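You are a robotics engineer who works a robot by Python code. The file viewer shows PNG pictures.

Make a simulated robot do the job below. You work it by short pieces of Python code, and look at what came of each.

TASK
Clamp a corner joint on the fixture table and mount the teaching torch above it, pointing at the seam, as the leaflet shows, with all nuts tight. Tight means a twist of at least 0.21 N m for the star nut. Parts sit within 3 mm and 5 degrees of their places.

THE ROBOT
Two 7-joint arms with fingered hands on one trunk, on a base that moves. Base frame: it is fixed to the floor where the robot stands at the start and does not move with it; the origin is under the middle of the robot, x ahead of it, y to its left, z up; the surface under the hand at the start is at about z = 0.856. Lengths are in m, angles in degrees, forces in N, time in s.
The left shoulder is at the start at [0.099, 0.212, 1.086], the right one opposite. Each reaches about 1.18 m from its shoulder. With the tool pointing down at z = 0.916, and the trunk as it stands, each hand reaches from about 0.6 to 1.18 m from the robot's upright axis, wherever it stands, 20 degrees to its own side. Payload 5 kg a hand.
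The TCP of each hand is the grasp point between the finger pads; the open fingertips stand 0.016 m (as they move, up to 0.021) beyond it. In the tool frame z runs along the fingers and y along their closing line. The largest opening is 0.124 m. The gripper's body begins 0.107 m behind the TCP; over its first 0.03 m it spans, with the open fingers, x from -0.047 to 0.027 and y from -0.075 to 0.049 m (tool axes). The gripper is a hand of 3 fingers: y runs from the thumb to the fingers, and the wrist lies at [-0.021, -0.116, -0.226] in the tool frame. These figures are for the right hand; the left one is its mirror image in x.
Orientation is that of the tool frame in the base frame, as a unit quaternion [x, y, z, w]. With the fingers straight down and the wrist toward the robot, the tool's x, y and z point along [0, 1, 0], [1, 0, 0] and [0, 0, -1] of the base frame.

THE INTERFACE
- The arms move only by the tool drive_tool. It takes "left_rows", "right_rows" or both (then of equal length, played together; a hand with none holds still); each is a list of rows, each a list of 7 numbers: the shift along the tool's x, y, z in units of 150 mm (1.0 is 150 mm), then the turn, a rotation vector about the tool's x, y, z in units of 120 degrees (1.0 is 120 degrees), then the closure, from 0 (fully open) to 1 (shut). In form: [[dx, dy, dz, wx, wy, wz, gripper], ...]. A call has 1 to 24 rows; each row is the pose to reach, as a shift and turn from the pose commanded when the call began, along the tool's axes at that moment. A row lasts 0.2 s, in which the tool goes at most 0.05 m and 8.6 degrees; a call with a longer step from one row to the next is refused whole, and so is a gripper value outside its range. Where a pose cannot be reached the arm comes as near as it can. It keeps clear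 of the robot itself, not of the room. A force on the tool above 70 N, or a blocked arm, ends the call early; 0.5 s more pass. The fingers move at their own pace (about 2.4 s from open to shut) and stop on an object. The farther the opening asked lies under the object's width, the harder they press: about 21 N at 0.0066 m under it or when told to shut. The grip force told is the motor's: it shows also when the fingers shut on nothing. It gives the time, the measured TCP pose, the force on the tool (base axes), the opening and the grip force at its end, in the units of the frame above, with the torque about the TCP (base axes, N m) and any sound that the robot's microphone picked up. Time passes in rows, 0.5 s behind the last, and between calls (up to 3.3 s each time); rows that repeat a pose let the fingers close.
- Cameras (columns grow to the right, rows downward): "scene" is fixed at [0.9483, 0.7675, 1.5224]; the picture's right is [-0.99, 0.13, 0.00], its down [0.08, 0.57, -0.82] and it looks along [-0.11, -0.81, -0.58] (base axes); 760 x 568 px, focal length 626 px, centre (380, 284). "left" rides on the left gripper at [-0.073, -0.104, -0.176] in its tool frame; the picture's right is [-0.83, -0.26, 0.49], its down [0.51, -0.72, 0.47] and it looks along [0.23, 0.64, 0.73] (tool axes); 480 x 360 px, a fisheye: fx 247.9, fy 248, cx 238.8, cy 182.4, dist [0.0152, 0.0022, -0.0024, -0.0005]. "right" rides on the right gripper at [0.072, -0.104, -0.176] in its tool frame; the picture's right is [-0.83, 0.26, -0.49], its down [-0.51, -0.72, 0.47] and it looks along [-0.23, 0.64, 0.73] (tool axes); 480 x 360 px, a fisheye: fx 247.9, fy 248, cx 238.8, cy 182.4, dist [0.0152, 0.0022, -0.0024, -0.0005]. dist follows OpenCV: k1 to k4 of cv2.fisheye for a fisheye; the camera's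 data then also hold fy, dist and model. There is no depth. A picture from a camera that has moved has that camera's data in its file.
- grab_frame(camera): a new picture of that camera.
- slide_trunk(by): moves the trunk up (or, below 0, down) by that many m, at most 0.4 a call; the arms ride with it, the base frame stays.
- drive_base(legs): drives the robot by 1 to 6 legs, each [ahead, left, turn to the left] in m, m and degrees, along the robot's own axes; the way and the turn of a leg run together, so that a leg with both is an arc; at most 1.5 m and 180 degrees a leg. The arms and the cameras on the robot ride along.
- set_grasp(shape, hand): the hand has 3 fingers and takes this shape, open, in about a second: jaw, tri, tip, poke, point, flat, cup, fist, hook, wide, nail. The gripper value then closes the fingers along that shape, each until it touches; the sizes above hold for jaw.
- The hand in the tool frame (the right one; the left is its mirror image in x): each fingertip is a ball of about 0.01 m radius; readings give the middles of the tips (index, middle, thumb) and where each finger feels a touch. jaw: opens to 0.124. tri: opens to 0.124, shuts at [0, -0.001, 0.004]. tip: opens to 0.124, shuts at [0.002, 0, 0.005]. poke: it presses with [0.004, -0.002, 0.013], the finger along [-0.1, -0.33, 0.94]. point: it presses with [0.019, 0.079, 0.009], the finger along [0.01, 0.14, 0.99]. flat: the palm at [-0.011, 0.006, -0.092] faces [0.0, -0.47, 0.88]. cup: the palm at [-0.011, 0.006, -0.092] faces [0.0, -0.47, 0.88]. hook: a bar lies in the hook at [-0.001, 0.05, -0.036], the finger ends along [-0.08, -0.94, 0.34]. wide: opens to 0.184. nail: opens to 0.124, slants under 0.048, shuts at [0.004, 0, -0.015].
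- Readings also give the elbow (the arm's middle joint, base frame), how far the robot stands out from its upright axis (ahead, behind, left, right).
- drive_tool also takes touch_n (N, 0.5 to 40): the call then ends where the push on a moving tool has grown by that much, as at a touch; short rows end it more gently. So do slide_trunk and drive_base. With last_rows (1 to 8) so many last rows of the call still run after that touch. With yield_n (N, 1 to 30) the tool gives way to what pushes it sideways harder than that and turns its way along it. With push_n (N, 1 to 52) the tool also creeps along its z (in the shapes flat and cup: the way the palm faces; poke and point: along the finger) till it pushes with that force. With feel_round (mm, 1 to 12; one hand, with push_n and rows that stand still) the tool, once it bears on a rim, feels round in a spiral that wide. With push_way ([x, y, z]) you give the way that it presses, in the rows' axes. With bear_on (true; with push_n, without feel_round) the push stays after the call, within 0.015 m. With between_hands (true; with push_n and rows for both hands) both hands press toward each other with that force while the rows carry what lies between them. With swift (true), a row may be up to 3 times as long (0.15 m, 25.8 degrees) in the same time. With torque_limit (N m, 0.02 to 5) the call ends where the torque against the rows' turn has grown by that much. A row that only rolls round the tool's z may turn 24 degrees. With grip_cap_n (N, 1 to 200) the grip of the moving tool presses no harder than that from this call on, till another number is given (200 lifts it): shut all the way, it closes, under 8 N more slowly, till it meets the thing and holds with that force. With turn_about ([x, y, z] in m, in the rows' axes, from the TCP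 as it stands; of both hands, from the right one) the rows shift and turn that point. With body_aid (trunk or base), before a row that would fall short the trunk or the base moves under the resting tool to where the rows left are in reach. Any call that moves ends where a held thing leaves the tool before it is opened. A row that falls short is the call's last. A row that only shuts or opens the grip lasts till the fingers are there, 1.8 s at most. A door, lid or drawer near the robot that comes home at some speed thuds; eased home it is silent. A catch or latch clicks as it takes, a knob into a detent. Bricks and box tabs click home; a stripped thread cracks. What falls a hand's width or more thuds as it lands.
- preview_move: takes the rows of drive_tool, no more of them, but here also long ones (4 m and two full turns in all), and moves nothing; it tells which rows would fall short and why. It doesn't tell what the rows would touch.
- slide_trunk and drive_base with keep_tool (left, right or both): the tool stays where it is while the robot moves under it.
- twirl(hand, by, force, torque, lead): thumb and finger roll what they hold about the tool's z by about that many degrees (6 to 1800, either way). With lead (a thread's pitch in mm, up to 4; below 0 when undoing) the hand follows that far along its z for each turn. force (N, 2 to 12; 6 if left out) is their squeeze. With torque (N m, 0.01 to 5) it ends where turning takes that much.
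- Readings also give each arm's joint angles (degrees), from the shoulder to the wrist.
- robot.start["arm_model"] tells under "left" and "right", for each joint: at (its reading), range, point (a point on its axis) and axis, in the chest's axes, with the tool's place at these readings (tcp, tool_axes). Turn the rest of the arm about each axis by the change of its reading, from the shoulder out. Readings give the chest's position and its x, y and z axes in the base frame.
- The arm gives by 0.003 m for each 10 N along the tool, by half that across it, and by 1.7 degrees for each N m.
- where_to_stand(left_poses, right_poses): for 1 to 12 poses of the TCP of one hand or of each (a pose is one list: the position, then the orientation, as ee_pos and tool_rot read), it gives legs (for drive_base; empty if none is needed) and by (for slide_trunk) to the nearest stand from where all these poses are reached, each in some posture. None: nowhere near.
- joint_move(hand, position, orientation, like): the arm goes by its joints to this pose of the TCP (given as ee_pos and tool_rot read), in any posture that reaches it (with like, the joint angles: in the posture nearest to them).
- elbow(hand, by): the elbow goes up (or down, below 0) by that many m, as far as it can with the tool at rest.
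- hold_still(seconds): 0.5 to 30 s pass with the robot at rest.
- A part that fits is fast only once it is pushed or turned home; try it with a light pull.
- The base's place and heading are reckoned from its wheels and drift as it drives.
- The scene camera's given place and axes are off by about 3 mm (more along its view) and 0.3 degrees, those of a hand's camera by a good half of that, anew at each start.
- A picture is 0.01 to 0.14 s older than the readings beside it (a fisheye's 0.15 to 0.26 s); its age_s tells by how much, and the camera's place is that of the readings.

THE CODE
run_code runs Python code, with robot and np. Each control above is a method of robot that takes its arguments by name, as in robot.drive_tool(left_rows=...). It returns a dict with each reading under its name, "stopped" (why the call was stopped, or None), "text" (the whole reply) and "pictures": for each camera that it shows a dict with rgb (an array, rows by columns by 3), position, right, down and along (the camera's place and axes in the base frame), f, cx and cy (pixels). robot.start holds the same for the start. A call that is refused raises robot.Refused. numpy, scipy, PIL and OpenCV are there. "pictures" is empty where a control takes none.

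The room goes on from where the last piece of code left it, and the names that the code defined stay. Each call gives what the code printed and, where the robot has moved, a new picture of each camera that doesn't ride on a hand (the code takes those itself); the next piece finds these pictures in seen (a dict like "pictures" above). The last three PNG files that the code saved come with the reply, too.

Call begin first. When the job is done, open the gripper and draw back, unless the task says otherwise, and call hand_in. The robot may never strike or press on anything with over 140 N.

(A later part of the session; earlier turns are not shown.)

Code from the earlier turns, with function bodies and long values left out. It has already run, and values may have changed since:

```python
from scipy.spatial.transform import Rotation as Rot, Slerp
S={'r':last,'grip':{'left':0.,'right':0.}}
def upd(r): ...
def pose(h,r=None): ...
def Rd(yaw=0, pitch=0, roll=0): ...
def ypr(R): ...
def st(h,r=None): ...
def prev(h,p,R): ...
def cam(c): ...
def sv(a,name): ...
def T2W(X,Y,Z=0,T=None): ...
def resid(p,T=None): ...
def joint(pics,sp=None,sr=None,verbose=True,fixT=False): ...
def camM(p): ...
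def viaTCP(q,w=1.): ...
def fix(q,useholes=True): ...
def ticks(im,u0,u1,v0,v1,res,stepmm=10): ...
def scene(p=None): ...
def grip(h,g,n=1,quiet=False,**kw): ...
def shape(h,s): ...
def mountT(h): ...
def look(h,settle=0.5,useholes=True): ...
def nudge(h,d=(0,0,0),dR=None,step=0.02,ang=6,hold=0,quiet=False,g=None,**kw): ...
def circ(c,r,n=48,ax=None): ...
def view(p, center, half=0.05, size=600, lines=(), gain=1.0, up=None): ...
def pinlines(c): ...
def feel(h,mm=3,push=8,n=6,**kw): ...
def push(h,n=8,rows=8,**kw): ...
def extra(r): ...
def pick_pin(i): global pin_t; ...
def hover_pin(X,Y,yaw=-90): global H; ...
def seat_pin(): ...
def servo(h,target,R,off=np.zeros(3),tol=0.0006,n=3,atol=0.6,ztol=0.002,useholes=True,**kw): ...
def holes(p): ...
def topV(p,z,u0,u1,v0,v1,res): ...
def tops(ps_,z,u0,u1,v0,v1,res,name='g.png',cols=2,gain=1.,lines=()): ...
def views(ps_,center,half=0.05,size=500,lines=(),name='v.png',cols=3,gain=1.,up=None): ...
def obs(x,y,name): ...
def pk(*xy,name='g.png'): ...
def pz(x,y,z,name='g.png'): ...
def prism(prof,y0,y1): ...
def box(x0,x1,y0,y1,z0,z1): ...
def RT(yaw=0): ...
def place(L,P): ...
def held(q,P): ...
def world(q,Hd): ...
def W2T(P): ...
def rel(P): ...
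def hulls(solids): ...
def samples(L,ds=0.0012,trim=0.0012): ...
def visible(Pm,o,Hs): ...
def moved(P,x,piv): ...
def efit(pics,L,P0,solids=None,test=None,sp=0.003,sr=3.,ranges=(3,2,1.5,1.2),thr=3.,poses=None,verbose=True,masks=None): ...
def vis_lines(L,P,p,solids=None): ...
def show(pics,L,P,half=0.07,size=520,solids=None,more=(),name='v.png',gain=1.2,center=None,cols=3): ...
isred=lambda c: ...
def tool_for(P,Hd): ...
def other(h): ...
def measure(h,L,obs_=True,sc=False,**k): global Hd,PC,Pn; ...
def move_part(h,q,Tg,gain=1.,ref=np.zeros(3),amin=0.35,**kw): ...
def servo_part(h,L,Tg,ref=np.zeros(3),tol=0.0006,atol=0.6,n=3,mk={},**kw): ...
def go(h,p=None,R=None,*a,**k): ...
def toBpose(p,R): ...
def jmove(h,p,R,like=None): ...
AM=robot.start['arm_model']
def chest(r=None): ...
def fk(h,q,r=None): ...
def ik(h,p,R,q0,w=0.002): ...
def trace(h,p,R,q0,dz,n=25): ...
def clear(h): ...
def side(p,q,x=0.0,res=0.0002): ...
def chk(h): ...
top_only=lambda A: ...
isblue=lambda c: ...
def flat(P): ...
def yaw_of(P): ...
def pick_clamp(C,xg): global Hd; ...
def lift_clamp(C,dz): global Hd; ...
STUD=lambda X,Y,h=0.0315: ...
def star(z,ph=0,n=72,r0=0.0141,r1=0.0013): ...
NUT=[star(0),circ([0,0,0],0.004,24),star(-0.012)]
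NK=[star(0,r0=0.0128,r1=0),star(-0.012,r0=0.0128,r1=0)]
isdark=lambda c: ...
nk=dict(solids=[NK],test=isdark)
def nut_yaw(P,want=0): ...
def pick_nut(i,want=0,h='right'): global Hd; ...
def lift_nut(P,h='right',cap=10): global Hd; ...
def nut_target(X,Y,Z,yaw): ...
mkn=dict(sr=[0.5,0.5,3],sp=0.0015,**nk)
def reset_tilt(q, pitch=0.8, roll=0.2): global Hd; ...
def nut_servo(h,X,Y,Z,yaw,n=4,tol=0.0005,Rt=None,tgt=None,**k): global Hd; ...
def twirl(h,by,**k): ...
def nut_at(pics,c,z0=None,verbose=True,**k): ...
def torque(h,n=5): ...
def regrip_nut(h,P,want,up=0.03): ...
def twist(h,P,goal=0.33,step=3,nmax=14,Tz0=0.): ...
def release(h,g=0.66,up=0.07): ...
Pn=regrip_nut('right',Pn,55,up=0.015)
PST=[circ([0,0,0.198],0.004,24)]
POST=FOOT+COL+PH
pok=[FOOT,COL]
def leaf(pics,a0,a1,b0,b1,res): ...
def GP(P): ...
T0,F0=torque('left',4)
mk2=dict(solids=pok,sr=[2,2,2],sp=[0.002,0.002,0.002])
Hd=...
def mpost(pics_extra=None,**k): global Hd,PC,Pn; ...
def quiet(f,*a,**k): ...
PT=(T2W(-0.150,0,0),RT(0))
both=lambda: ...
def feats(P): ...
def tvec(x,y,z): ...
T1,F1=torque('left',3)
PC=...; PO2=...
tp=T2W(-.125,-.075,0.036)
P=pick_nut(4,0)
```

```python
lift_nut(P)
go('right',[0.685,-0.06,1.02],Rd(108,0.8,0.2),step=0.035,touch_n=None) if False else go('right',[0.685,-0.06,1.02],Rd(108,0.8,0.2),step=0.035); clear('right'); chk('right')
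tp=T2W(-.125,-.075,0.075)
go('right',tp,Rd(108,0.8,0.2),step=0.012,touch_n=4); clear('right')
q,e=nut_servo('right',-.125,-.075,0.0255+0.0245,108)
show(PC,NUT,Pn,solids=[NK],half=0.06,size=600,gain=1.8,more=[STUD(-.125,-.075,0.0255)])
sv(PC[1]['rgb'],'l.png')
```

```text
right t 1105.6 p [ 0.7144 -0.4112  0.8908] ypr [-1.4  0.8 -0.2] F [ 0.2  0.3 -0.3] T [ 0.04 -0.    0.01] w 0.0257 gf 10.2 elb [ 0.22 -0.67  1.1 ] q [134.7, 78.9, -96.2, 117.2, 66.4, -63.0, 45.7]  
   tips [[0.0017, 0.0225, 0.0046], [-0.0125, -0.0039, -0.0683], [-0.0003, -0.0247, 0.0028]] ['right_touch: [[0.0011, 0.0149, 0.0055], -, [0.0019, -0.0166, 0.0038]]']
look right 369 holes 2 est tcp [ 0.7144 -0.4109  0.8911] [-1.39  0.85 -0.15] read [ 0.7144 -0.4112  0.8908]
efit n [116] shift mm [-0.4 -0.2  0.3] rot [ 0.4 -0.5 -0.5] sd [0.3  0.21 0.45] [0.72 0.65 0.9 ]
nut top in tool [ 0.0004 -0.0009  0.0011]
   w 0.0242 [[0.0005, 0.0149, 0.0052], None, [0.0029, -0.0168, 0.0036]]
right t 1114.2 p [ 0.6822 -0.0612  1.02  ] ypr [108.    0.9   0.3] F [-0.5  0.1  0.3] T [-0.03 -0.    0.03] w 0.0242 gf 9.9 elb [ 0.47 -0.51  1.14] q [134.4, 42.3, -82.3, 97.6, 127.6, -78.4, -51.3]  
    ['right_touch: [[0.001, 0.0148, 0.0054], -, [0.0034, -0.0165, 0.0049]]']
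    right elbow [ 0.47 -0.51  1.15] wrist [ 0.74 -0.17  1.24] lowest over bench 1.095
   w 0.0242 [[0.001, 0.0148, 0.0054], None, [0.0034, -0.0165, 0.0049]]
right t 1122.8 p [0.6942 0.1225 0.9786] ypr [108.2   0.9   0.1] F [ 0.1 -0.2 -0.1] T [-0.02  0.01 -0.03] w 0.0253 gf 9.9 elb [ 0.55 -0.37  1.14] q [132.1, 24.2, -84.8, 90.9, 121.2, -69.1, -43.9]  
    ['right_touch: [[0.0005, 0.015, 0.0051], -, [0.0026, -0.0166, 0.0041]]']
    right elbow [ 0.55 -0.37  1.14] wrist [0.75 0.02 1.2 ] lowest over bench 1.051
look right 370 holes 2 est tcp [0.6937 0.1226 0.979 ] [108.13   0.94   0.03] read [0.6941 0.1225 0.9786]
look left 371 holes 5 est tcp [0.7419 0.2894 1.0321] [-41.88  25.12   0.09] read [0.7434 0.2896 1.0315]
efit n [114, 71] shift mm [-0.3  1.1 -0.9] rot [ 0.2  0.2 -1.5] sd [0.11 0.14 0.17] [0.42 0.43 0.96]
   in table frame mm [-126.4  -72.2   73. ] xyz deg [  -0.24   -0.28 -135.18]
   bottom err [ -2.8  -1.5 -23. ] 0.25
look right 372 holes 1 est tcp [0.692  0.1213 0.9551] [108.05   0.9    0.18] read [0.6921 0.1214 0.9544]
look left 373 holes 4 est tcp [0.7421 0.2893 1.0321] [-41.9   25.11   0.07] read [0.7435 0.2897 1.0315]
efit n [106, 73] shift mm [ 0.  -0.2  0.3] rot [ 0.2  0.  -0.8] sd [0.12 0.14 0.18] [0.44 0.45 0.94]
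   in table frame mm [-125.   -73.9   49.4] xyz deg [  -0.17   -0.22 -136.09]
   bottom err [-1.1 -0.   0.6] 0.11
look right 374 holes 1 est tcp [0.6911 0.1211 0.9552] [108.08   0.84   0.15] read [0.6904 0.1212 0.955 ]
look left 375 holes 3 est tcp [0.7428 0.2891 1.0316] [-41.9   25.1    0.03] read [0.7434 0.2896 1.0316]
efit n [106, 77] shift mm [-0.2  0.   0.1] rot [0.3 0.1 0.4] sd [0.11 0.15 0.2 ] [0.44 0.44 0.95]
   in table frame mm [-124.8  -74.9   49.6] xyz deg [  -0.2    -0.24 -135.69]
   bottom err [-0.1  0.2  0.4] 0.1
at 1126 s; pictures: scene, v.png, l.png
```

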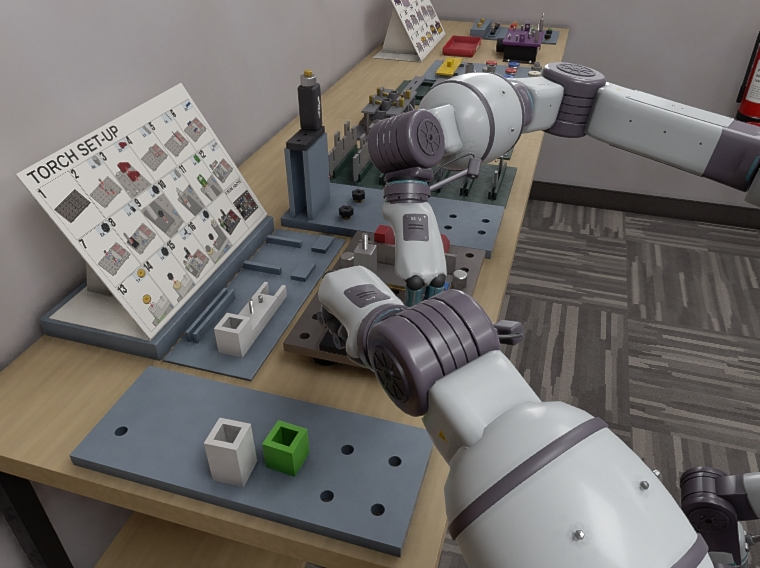

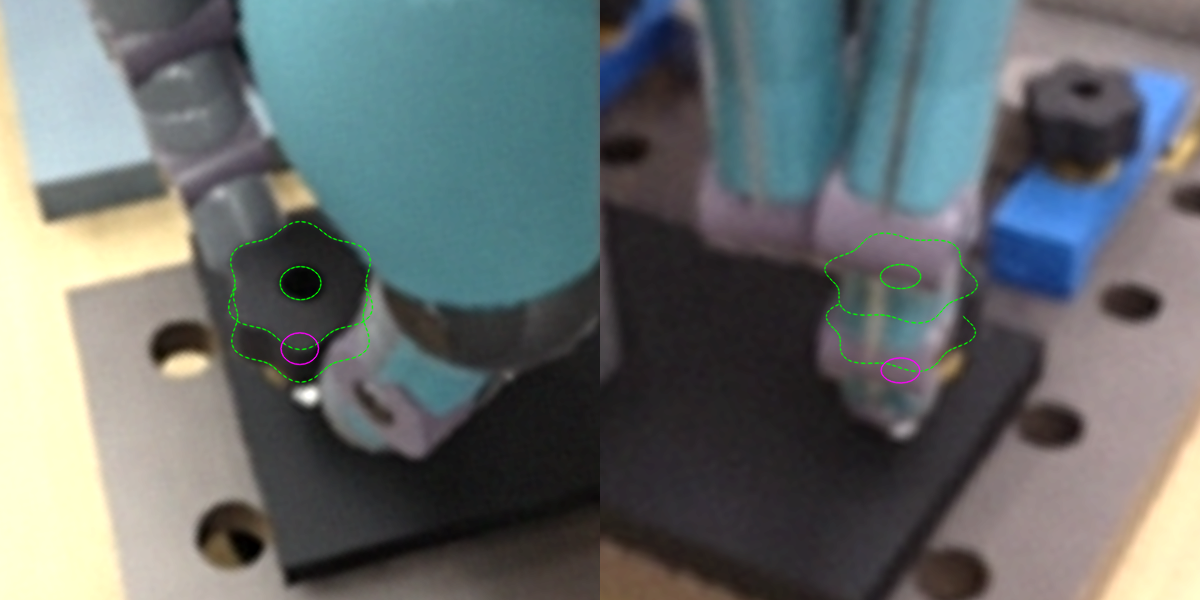

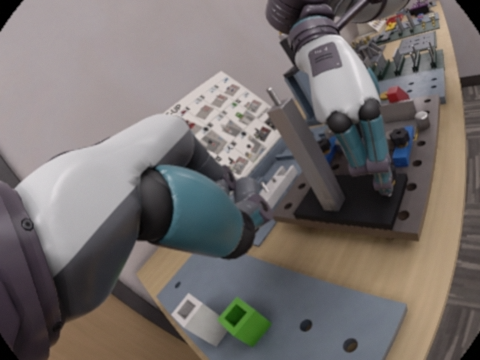

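```python
qr=PC[0]
STUD3=[circ(T2W(-.125,-.075,z),0.004,24) for z in (0.012,0.0255)]
HUBL=[circ([0,0,-0.021],0.010,36)]
Pf=efit([qr],POST,PO2,solids=pok,sr=[0.05,0.05,0.3],sp=[0.002,0.002,0.0001]); rel(Pf)
show([qr],NUT+HUBL,Pn,solids=[NK],half=0.045,size=800,gain=2.2,more=[STUD3,place(POST,PO2)],center=T2W(-.125,-.075,0.025))
sv(qr['rgb'],'r.png')
```

```text
efit n [568] shift mm [ 0.6 -0.9 -0. ] rot [ 0.   0.  -0.1] sd [0.07 0.07 0.1 ] [0.05 0.05 0.06]
   in table frame mm [-148.7    0.6   -0. ] xyz deg [ 0.07  0.24 -0.18]
at 1126 s; pictures: v.png, r.png
```

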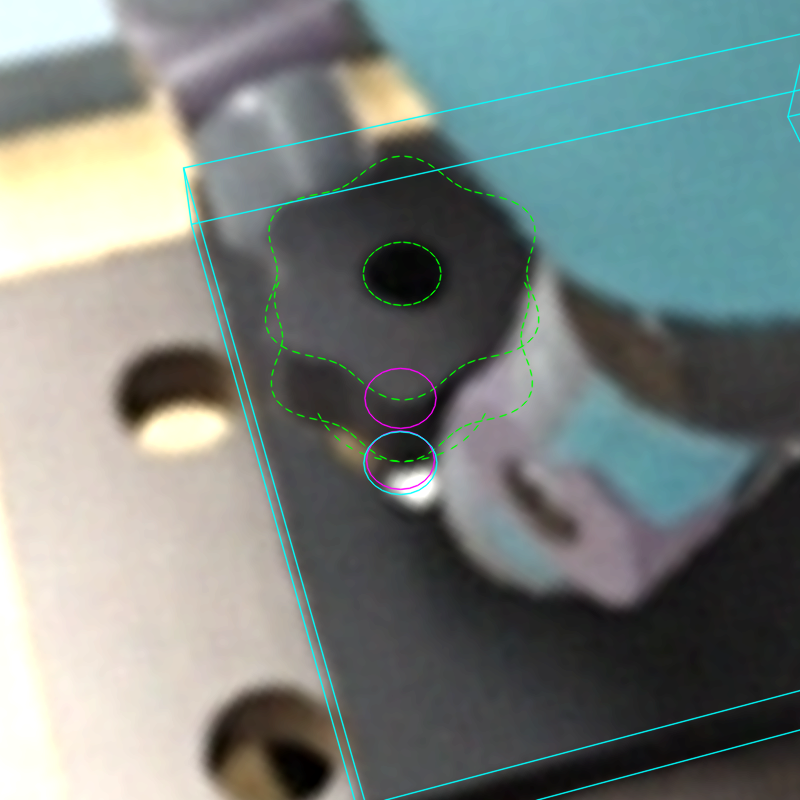

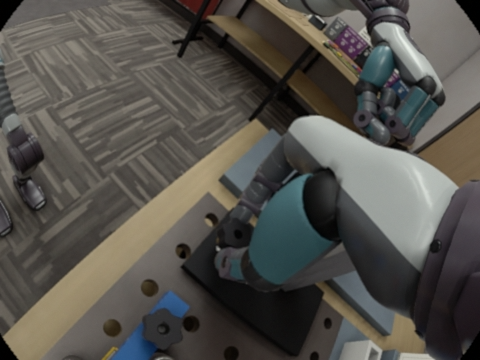

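```python
def regpost(q,sp=[0.0015,0.0015,0.0005],sr=[0.1,0.1,0.2],L=None,**k):
    Pf=efit([q],POST if L is None else L,PT,solids=pok,sr=sr,sp=sp,verbose=False,**k)
    dR=PT[1]*Pf[1].inv(); f=lambda x:PT[0]+dR.apply(x-Pf[0]); o=dict(q)
    o['position']=f(q['position'])
    for a in('right','down','along'): o[a]=dR.apply(q[a])
    if 'ep' in q: o['ep']=f(q['ep']); o['eR']=dR*q['eR']
    return o
def nut_bot(q):
    P=world(q,Hd); return W2T(P[0]+P[1].apply([0,0,-0.021]))
tg=np.array([-.125,-.075,0.0285])
q=regpost(qr); e=tg-nut_bot(q); print(e)
for i in range(3):
    nudge('right',tvec(*(e*0.8)),quiet=True,touch_n=2.5,step=0.003)
    q=regpost(look('right')); e=tg-nut_bot(q); print(e)
    if np.linalg.norm(e[:2])<0.0006: break
show([q],NUT+HUBL,world(q,Hd),solids=[NK],half=0.045,size=800,gain=2.2,more=[STUD3,place(POST,PT)],center=T2W(-.125,-.075,0.025))
if np.linalg.norm(e[:2])<0.0008:
    nudge('right',[0,0,-0.015],step=0.0008,touch_n=2.5)
    q=regpost(look('right')); print('nut bottom',nut_bot(q))
```

```text
[0.0021 0.0006 0.0027]
look right 376 holes 1 est tcp [0.6909 0.12   0.9577] [108.01   0.91   0.15] read [0.6915 0.1194 0.9581]
[ 0.0009  0.0007 -0.0002]
look right 377 holes 1 est tcp [0.6917 0.1196 0.958 ] [108.11   0.87   0.14] read [0.6914 0.1203 0.9582]
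[-0.0002  0.0004 -0.0003]
right t 1131.0 p [0.691  0.1189 0.9515] ypr [108.2   0.9   0.1] F [-0.3  0.5  0.5] T [-0.03  0.05 -0.01] w 0.0236 gf 10.4 elb [ 0.55 -0.38  1.13] q [131.6, 24.9, -86.5, 92.1, 120.8, -67.3, -44.4] STOP: stopped in row 11 (right hand): the force on the tool changed by as much as was asked; the commanded pose now lies on the row's line, as far along as the tool got
    ['right_touch: [[0.0014, 0.014, 0.005], -, [0.003, -0.017, 0.0037]]']
look right 378 holes 2 est tcp [0.6911 0.1188 0.9521] [108.12   0.93   0.1 ] read [0.691  0.119  0.9515]
nut bottom [-0.1248 -0.0759  0.0227]
at 1131 s; pictures: scene, v.png
```

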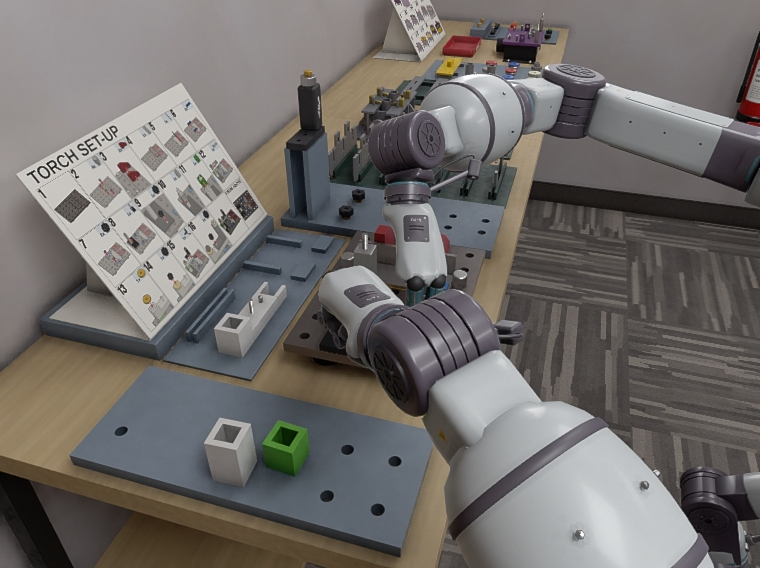

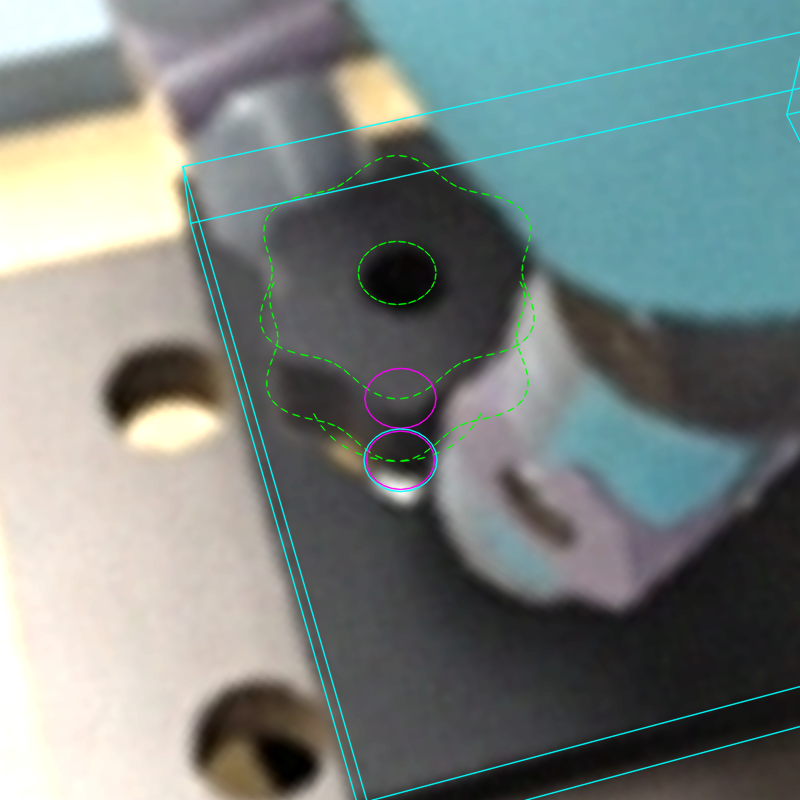

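```python
nudge('right',tvec(0,0.0005,-0.009),step=0.0008,touch_n=3)
q=regpost(look('right')); P=efit([q],NUT,world(q,Hd),**mkn); rel(P); print('nut bottom',nut_bot(q)); print(torque('right',3))
show([q],NUT+HUBL,P,solids=[NK],half=0.045,size=700,gain=2.2,more=[STUD3,place(POST,PT)],center=T2W(-.125,-.075,0.025))
```

```text
right t 1132.9 p [0.6906 0.119  0.9514] ypr [108.2   0.9   0.1] F [0.2 0.5 1.9] T [-0.02  0.02 -0.03] w 0.0237 gf 10.0 elb [ 0.55 -0.38  1.13] q [131.5, 24.9, -86.4, 92.2, 120.7, -67.3, -44.3] STOP: stopped in row 4 (right hand): the force on the tool changed by as much as was asked; the commanded pose now lies on the row's line, as far along as the tool got
    ['right_touch: [[-0.0002, 0.0136, 0.005], -, [0.0031, -0.0173, 0.0043]]']
look right 379 holes 2 est tcp [0.6907 0.1188 0.952 ] [108.12   0.93   0.1 ] read [0.6907 0.119  0.9514]
efit n [103] shift mm [-0.  -1.6  0.8] rot [ 0.3 -0.   0.2] sd [0.19 0.66 0.94] [0.46 0.46 1.06]
   in table frame mm [-122.9  -76.3   44.4] xyz deg [  -0.4    -0.13 -135.21]
nut bottom [-0.1246 -0.0762  0.0226]
(array([ 0.0058, -0.0047, -0.0133]), array([ 0.0091, -0.1793,  1.8   ]))
at 1135 s; pictures: scene, v.png
```

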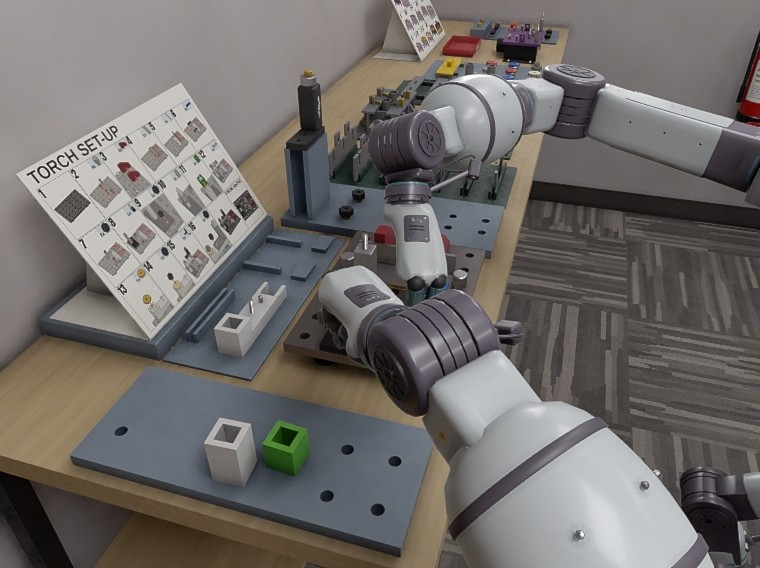

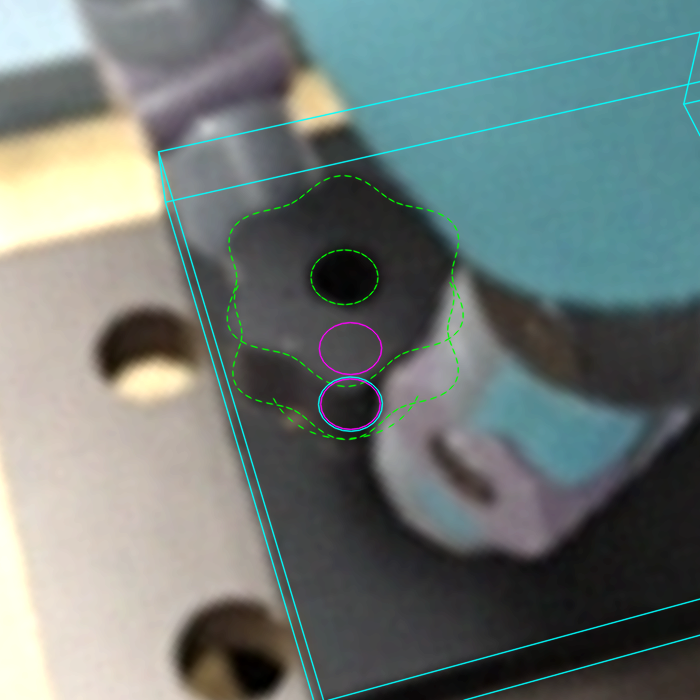

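```python
nudge('right',[0,0,0.006],step=0.001,quiet=True)
print(prev('left',[0.65,0.32,0.98],Rd(5,30))['text'][:300])
go('left',[0.65,0.32,0.98],Rd(5,30),step=0.02,touch_n=5); clear('left')
ql=look('left'); sv(ql['rgb'],'l.png'); print(ql['position'])
q=regpost(look('right',0)); ql=regpost(ql)
P=efit([q,ql],NUT,world(q,Hd),**{**mkn,'sr':[2,2,3]}); rel(P)
show([q,ql],NUT+HUBL,P,solids=[NK],half=0.045,size=700,gain=2.0,more=[STUD3,place(POST,PT)],center=T2W(-.125,-.075,0.025))
```

```text
every row is in reach
left fingertips at the last pose, as now bent (base frame): [[0.802, 0.283, 1.037], [0.807, 0.306, 1.036], [0.839, 0.251, 1.012]]
left t 1141.6 p [0.6515 0.3205 0.981 ] ypr [ 4.8 30.1  0.1] F [-0.2  0.  -0.2] T [-0.03 -0.01 -0.02] w 0.0001 gf 0.0 elb [0.19 0.69 1.05] q [89.3, 82.3, -45.5, 143.9, 31.5, -70.8, 71.6]  
    ['right_touch: [[0.0004, 0.0141, 0.0062], -, [0.0033, -0.0172, 0.0039]]']
    left elbow [0.19 0.68 1.05] wrist [0.44 0.32 1.12] lowest over bench None
look left 380 holes 0 est tcp [0.6518 0.3204 0.9807] [ 4.85 30.1   0.12] read [0.6515 0.3205 0.981 ]
[0.4828 0.2346 1.0799]
look right 381 holes 2 est tcp [0.6902 0.1184 0.9578] [108.06   0.91   0.13] read [0.6903 0.1195 0.9578]
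efit n [116, 70] shift mm [-0.1 -0.7 -0.7] rot [1.9 2.  0.1] sd [0.12 0.15 0.17] [0.75 0.8  1.  ]
   in table frame mm [-123.6  -76.3   48. ] xyz deg [  -0.07   -2.67 -135.4 ]
at 1142 s; pictures: scene, l.png, v.png
```

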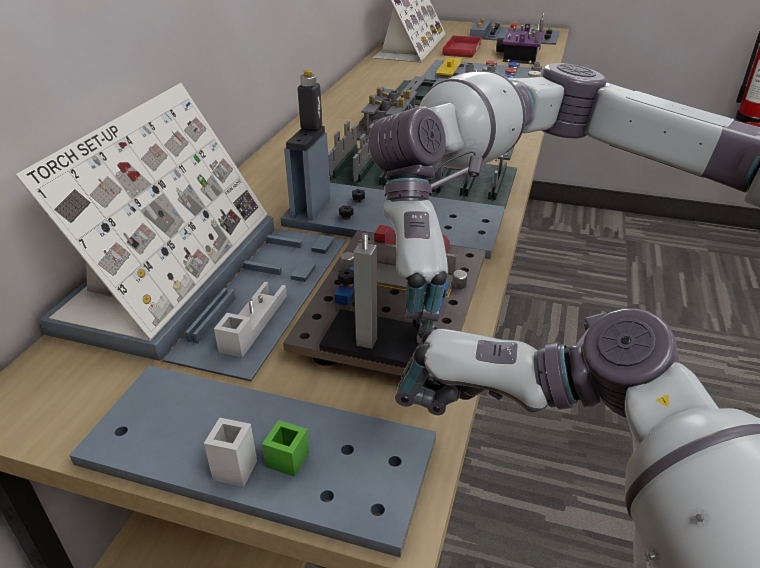

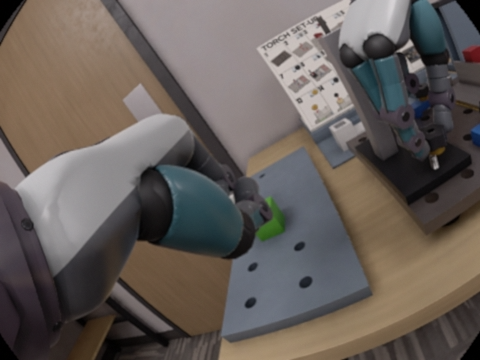

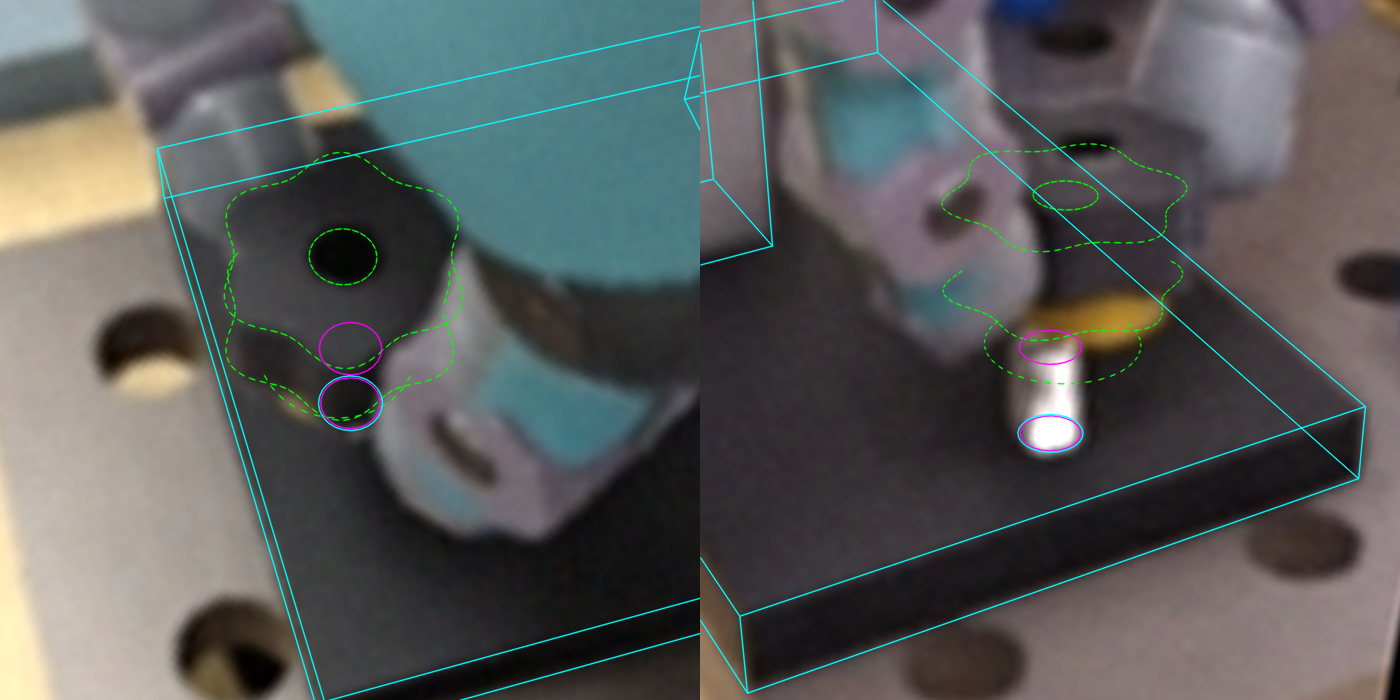

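```python
c=pk((342,257),(1087,147),name='v.png'); print(W2T(c))
P=efit([q,ql],NUT,(c,Rot.from_euler('z',P[1].as_euler('xyz')[2])),**{**mkn,'sr':[2,2,3],'sp':0.0007}); rel(P)
Hd=held(q,P); print(Hd[0],nut_bot(q))
show([q,ql],NUT+HUBL,P,solids=[NK],half=0.045,size=700,gain=2.0,more=[STUD3],center=T2W(-.125,-.075,0.035))
```

```text
[0.6885 0.1165 0.9576] miss mm [0.7, 0.7]
[-0.1203 -0.077   0.0536]
efit n [109, 101] shift mm [-0.1 -0.1 -0.4] rot [ 0.1  0.4 -0. ] sd [0.12 0.11 0.12] [0.66 0.55 0.89]
   in table frame mm [-120.2  -77.    53.2] xyz deg [   0.24   -0.36 -135.42]
[ 0.0025 -0.0038 -0.0029] [-0.1202 -0.0772  0.0322]
at 1142 s; pictures: v.png
```

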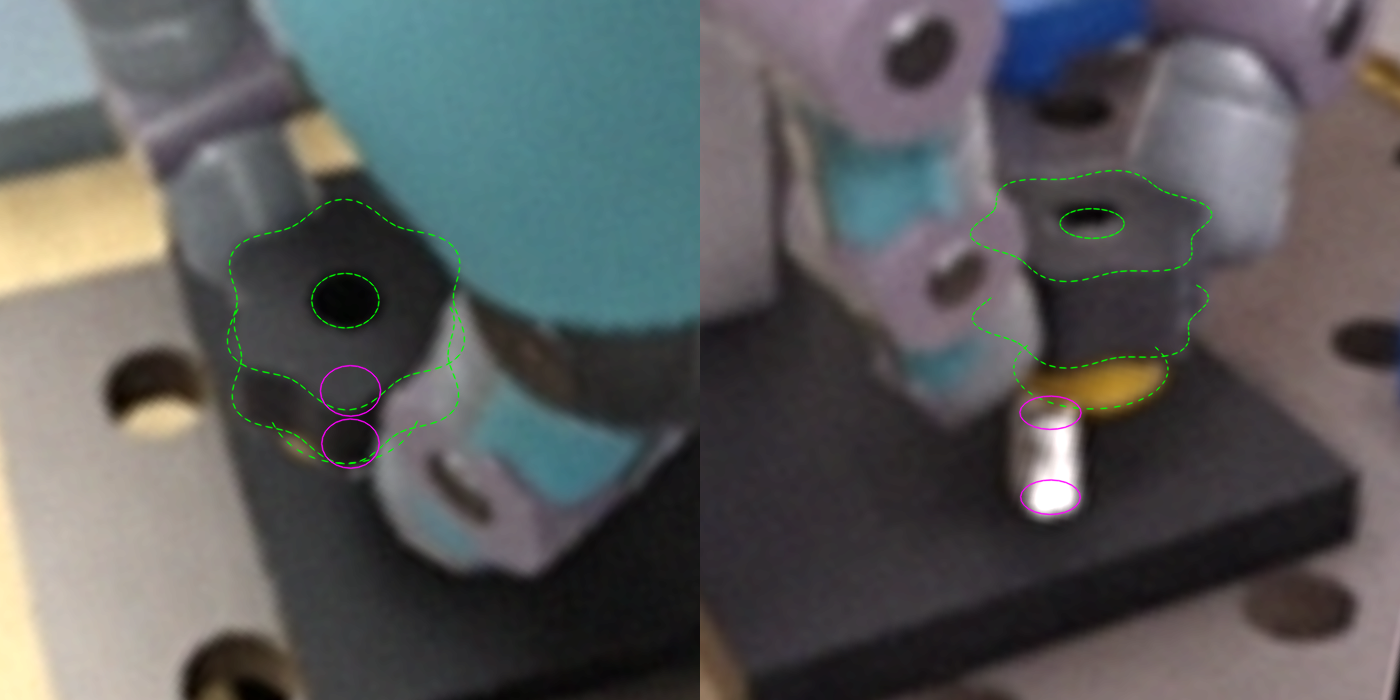

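```python
def mnut(h,reg=regpost,**k):
    global Hd,Pn,PC
    q=reg(look(h)); qo=reg(look(other(h),0)); PC=[q,qo]
    Pn=efit(PC,NUT,world(q,Hd),**{**mkn,'sr':[1,1,3],'sp':0.001,**k}); rel(Pn); Hd=held(q,Pn); return q
tg=np.array([-.125,-.075,0.0295])
for i in range(4):
    e=tg-nut_bot(q); print('err',e)
    if i and np.linalg.norm(e[:2])<0.0006: break
    nudge('right',tvec(*np.where(abs(e)<0.003,0.75*e,e)),quiet=True,touch_n=2.5,step=0.003)
    q=mnut('right')
show(PC,NUT+HUBL,Pn,solids=[NK],half=0.045,size=600,gain=2.0,more=[STUD3],center=T2W(-.125,-.075,0.035),name='v2.png')
if np.linalg.norm((tg-nut_bot(q))[:2])<0.0008:
    nudge('right',[0,0,-0.016],step=0.0008,touch_n=2.5)
    q=mnut('right'); print('nut bottom',nut_bot(q)); print(torque('right',3))
    show(PC,NUT+HUBL,Pn,solids=[NK],half=0.045,size=600,gain=2.0,more=[STUD3],center=T2W(-.125,-.075,0.035))
```

```text
err [-0.0048  0.0022 -0.0027]
look right 382 holes 1 est tcp [0.6914 0.1226 0.9552] [108.08   0.82   0.17] read [0.6913 0.122  0.9551]
look left 383 holes 0 est tcp [0.6519 0.3204 0.9807] [ 4.85 30.1   0.12] read [0.6516 0.3205 0.981 ]
efit n [104, 107] shift mm [ 0.1  0.4 -0.8] rot [-0.1  0.6  0.6] sd [0.11 0.11 0.12] [0.55 0.52 0.88]
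   in table frame mm [-124.5  -75.6   50.6] xyz deg [   0.82   -0.68 -134.85]
err [-0.0005  0.0009 -0.0001]
look right 384 holes 1 est tcp [0.6918 0.1248 0.9555] [108.09   0.9    0.09] read [0.6917 0.1246 0.9555]
look left 385 holes 0 est tcp [0.6519 0.3204 0.9807] [ 4.85 30.1   0.13] read [0.6515 0.3205 0.981 ]
efit n [103, 112] shift mm [-0.1 -0.1  0.2] rot [-0.5  0.3  0.4] sd [0.12 0.11 0.12] [0.56 0.51 0.9 ]
   in table frame mm [-125.5  -75.1   51. ] xyz deg [   1.28   -0.63 -134.39]
err [ 0.0004  0.0006 -0.0005]
look right 386 holes 1 est tcp [0.6933 0.1231 0.9553] [108.12   0.86   0.12] read [0.6932 0.1227 0.9555]
look left 387 holes 0 est tcp [0.6518 0.3204 0.9807] [ 4.85 30.1   0.12] read [0.6515 0.3205 0.9811]
efit n [101, 114] shift mm [ 0.   0.1 -0.2] rot [-0.5 -0.1 -0.8] sd [0.12 0.11 0.13] [0.58 0.52 0.88]
   in table frame mm [-125.4  -73.5   50.9] xyz deg [   1.58   -0.1  -135.3 ]
err [-0.     -0.0011 -0.0004]
look right 388 holes 1 est tcp [0.6932 0.1233 0.9555] [108.09   0.95   0.13] read [0.6928 0.123  0.9564]
look left 389 holes 0 est tcp [0.6518 0.3204 0.9807] [ 4.85 30.1   0.12] read [0.6515 0.3205 0.981 ]
efit n [103, 112] shift mm [ 0.   0.1 -0.2] rot [0.4 0.3 0.2] sd [0.11 0.11 0.12] [0.54 0.5  0.87]
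   in table frame mm [-125.2  -73.6   50. ] xyz deg [   1.51   -0.71 -135.09]
at 1146 s; pictures: scene, v2.png
```

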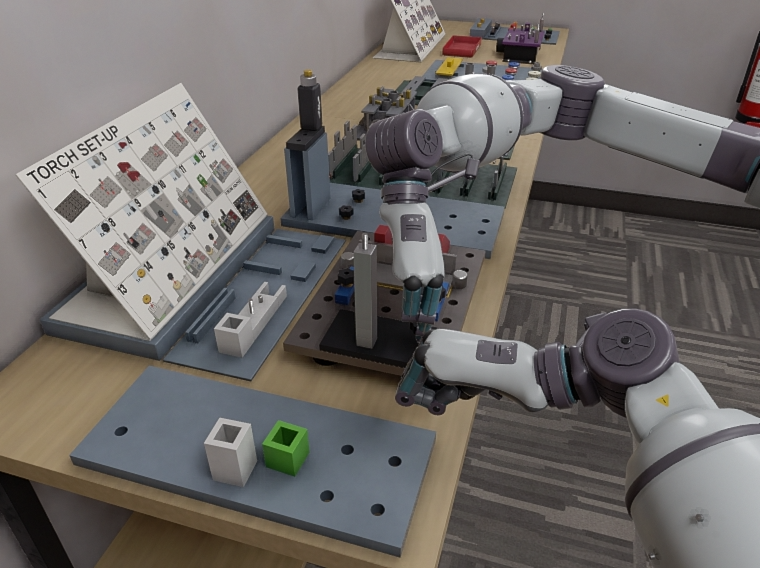

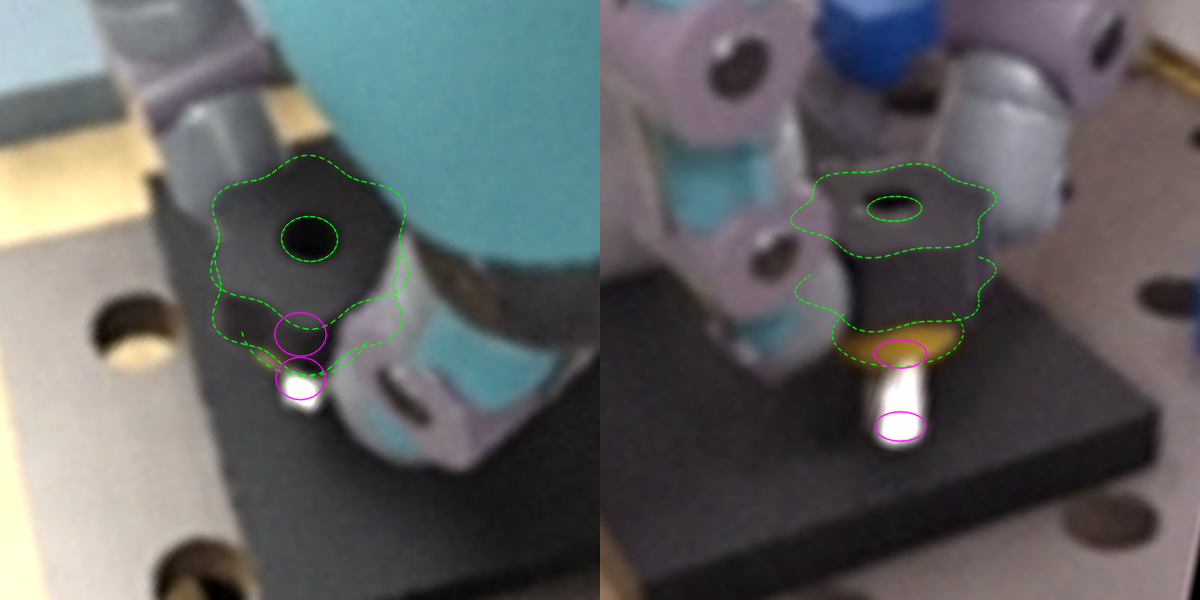

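```python
nudge('right',tvec(0.0002,-0.0009,-0.002),step=0.001,quiet=True,touch_n=2.5)
q=mnut('right'); print('nut bottom',nut_bot(q))
nudge('right',[0,0,-0.014],step=0.0008,touch_n=2.5)
q=mnut('right'); print('nut bottom',nut_bot(q)); print(torque('right',3))
show(PC,NUT+HUBL,Pn,solids=[NK],half=0.045,size=600,gain=2.0,more=[STUD3],center=T2W(-.125,-.075,0.035))
```

```text
look right 390 holes 1 est tcp [0.6924 0.1233 0.9535] [108.14   0.81   0.13] read [0.6926 0.1232 0.9532]
look left 391 holes 0 est tcp [0.6518 0.3204 0.9807] [ 4.85 30.1   0.13] read [0.6515 0.3205 0.981 ]
efit n [105, 104] shift mm [-0.1 -0.4  0.7] rot [0.1 0.1 0.5] sd [0.12 0.11 0.12] [0.55 0.5  0.91]
   in table frame mm [-124.4  -75.    49.3] xyz deg [   1.55   -0.8  -134.6 ]
nut bottom [-0.1242 -0.0756  0.0283]
right t 1151.9 p [0.6925 0.1229 0.9425] ypr [108.2   0.8   0. ] F [0.8 0.  0.7] T [-0.05  0.03  0.01] w 0.0232 gf 10.0 elb [ 0.55 -0.37  1.12] q [130.4, 24.4, -86.0, 91.8, 119.6, -67.2, -44.4] STOP: stopped in row 18 (right hand): the force on the tool changed by as much as was asked; the commanded pose now lies on the row's line, as far along as the tool got
    ['right_touch: [[-0.0004, 0.0144, 0.0051], -, [0.0038, -0.0186, 0.0038]]']
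look right 392 holes 1 est tcp [0.6924 0.1231 0.9423] [108.13   0.85   0.14] read [0.6925 0.1229 0.9424]
look left 393 holes 0 est tcp [0.6518 0.3204 0.9807] [ 4.85 30.1   0.13] read [0.6515 0.3205 0.9811]
efit n [102, 75] shift mm [ 0.9  1.  -1.5] rot [ 0.6  0.2 -1.3] sd [0.13 0.15 0.18] [0.6  0.62 0.96]
   in table frame mm [-124.   -73.4   39.5] xyz deg [   1.31   -1.51 -135.95]
nut bottom [-0.1241 -0.0741  0.0185]
(array([0.0019, 0.0119, 0.03  ]), array([1.0896, 0.0242, 0.7333]))
at 1154 s; pictures: scene, v.png
```

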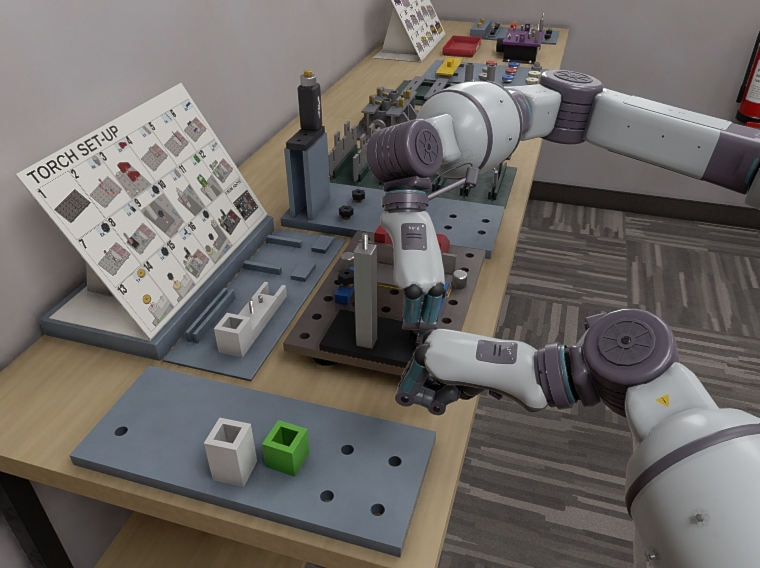

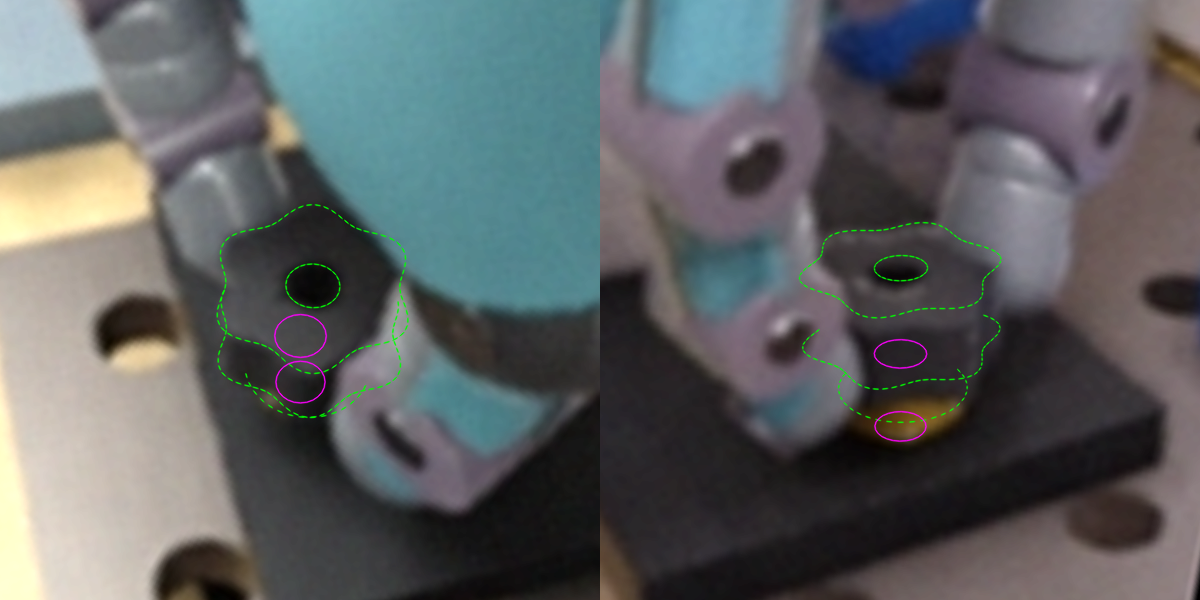

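```python
r=twirl('right',1300,lead=1.25,torque=0.08)
q=regpost(look('right')); ql=regpost(look('left',0))
P=nut_at([q,ql],T2W(-.125,-.075,0.034))
show([q,ql],NUT+HUBL,P,solids=[NK],half=0.045,size=600,gain=2.0,more=[STUD3],center=T2W(-.125,-.075,0.03))
```

```text
right t 1195.8 p [0.6925 0.124  0.9387] ypr [107.8   0.9   0.2] F [ 0.  -0.3  0.5] T [-0.02 -0.02  0.01] w 0.0345 gf 0.0 elb [ 0.55 -0.38  1.12] q [130.1, 24.4, -86.1, 91.9, 119.3, -66.9, -44.1] STOP: the twist at the wrist rose to the torque asked for
    ['fingers rolled: 834.0', 'strokes: 21', 'stopped: the twist at the wrist rose to the torque asked for'] [[0.0027, 0.0258, 0.005], [-0.0125, -0.0029, -0.0623], [-0.0002, -0.0303, 0.003]]
look right 394 holes 1 est tcp [0.6926 0.1239 0.9389] [107.8    0.9    0.24] read [0.6926 0.1241 0.9387]
look left 395 holes 0 est tcp [0.6518 0.3204 0.9807] [ 4.85 30.1   0.13] read [0.6515 0.3205 0.9811]
   in table frame mm [-124.8  -73.2   34.3] xyz deg [-0.01 -0.17 89.01]
at 1196 s; pictures: scene, v.png
```

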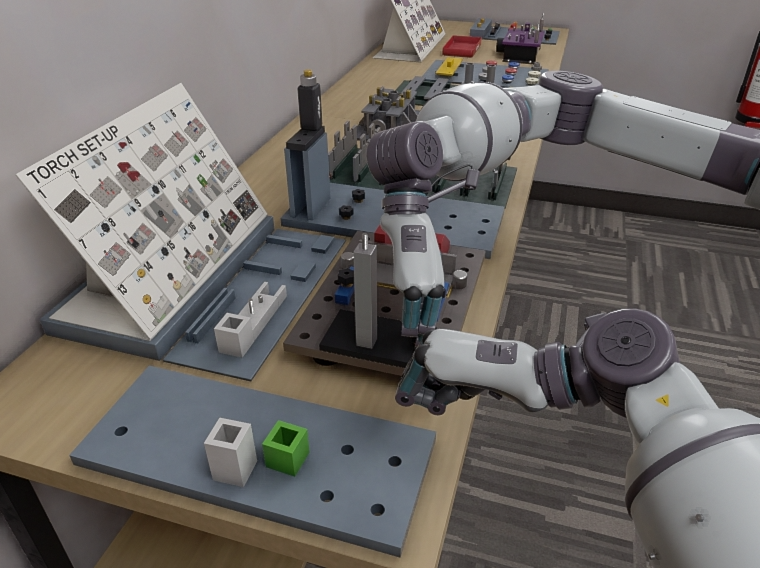

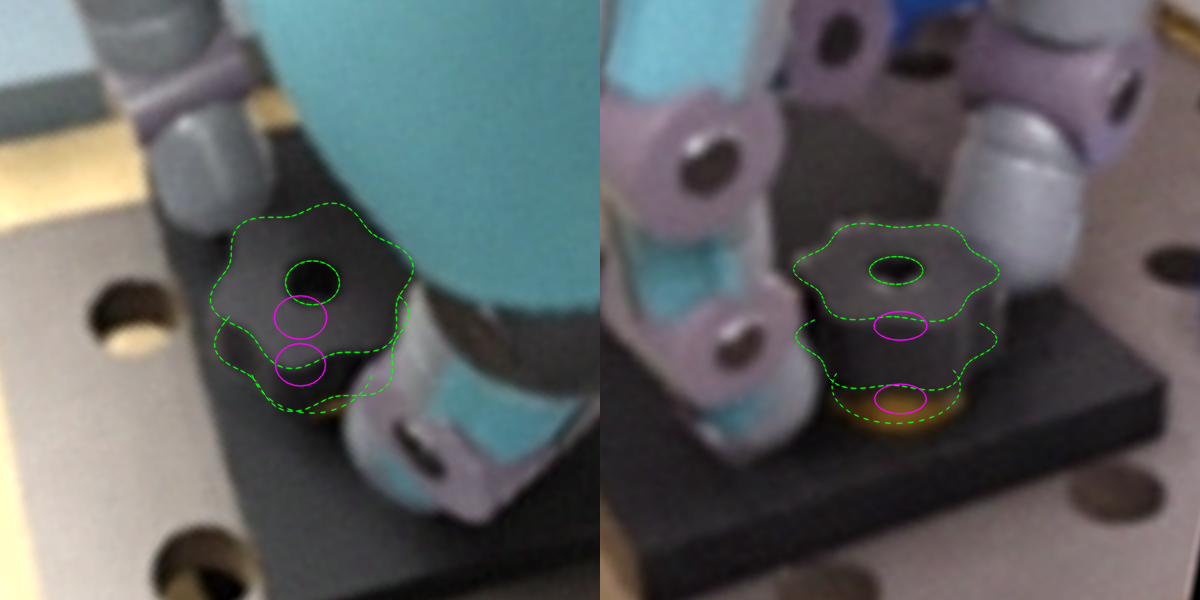

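```python
def regrip2(h,P,want,roll=0,pitch=0.8,reg=None,N=None,fitk={}):
    y=nut_yaw(P,want); Rg=Rd(y,pitch,roll); sx=1 if h=='right' else -1; N=P[0] if N is None else N
    g=N-Rg.apply([0.0012*sx,-0.001,0.0042])+[0,0,-0.0032]; print('yaw',y,g)
    grip(h,0.64,2,quiet=True); nudge(h,[0,0,0.008],step=0.004,quiet=True)
    y0=ypr(pose(h)[1])[0]
    go(h,g+[0,0,0.008],Rd(y0,pitch,roll),quiet=True,step=0.01,ang=4,touch_n=3)
    r=go(h,g+[0,0,0.008],Rg,quiet=True,step=0.01,ang=4,touch_n=3)
    if r['stopped']: return
    for i in range(3):
        q=look(h); q=reg(q) if reg else q; e=g-q['ep']; print('   e',e)
        if np.abs(e).max()<0.0012: break
        nudge(h,np.where(abs(e)<0.003,0.8*e,e),step=0.003,touch_n=3,quiet=True)
    return q
def twist2(h,P,goal=0.33,step=4,nmax=14,Tz0=0.,ymin=-999,fit=True):
    for i in range(nmax):
        R=pose(h)[1]
        if ypr(R)[0]-step<ymin: print('yaw limit'); break
        w=R.inv().apply([0,0,-1.])*step/120
        rows=[[0,0,0,*map(float,w*(k+1)/2),1.0] for k in range(2)]
        r=upd(robot.drive_tool(**{h+'_rows':rows},torque_limit=0.25))
        T,Fm=torque(h,3); q=fix(cam(h))
        if fit: P=efit([q],NUT,P,sr=[0.2,0.2,4],sp=[0.001,0.001,0.0003],verbose=False,**nk)
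        print('tool yaw %.1f nut yaw %.1f Tz %.3f'%(ypr(pose(h)[1])[0],np.degrees(P[1].as_euler('xyz')[2]),T[2]-Tz0),'F',Fm.round(1),'gf',S['r'][h+'_grasp_force'],'w',S['r'][h+'_grip_width'],r['stopped'] or '')
        if T[2]-Tz0>goal: break
    return P,q
N=np.array([0.6918,0.1213,0.937]); P=(N,flat(P)[1])
q=regrip2('right',P,140,roll=-12,N=N); clear('right'); st('right')
ql=look('left',0); sv(ql['rgb'],'l.png')
show([q,ql],NUT+HUBL,P,solids=[NK],half=0.045,size=600,gain=2.0,center=T2W(-.125,-.075,0.03))
```

```text
yaw 149.4372044632024 [0.6911 0.122  0.9382]
look right 396 holes 0 est tcp [0.6893 0.1217 0.9457] [149.52   1.   -12.57] read [0.6891 0.1209 0.9464]
   e [ 0.0018  0.0003 -0.0076]
look right 397 holes 0 est tcp [0.6913 0.1218 0.9386] [149.53   0.71 -12.2 ] read [0.6918 0.1214 0.9392]
   e [-0.0001  0.0003 -0.0004]
    right elbow [ 0.56 -0.34  1.09] wrist [0.78 0.04 1.16] lowest over bench 0.996
right t 1204.0 p [0.6918 0.1214 0.9392] ypr [149.5   0.6 -12.2] F [ 0.5 -0.3 -0.3] T [ 0.01  0.   -0.01] w 0.0455 gf 0.0 elb [ 0.56 -0.34  1.08] q [125.9, 19.9, -79.7, 85.2, 125.2, -84.9, -86.8]  
look left 398 holes 0 est tcp [0.6518 0.3204 0.9807] [ 4.85 30.1   0.12] read [0.6515 0.3205 0.9811]
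at 1204 s; pictures: scene, l.png, v.png
```

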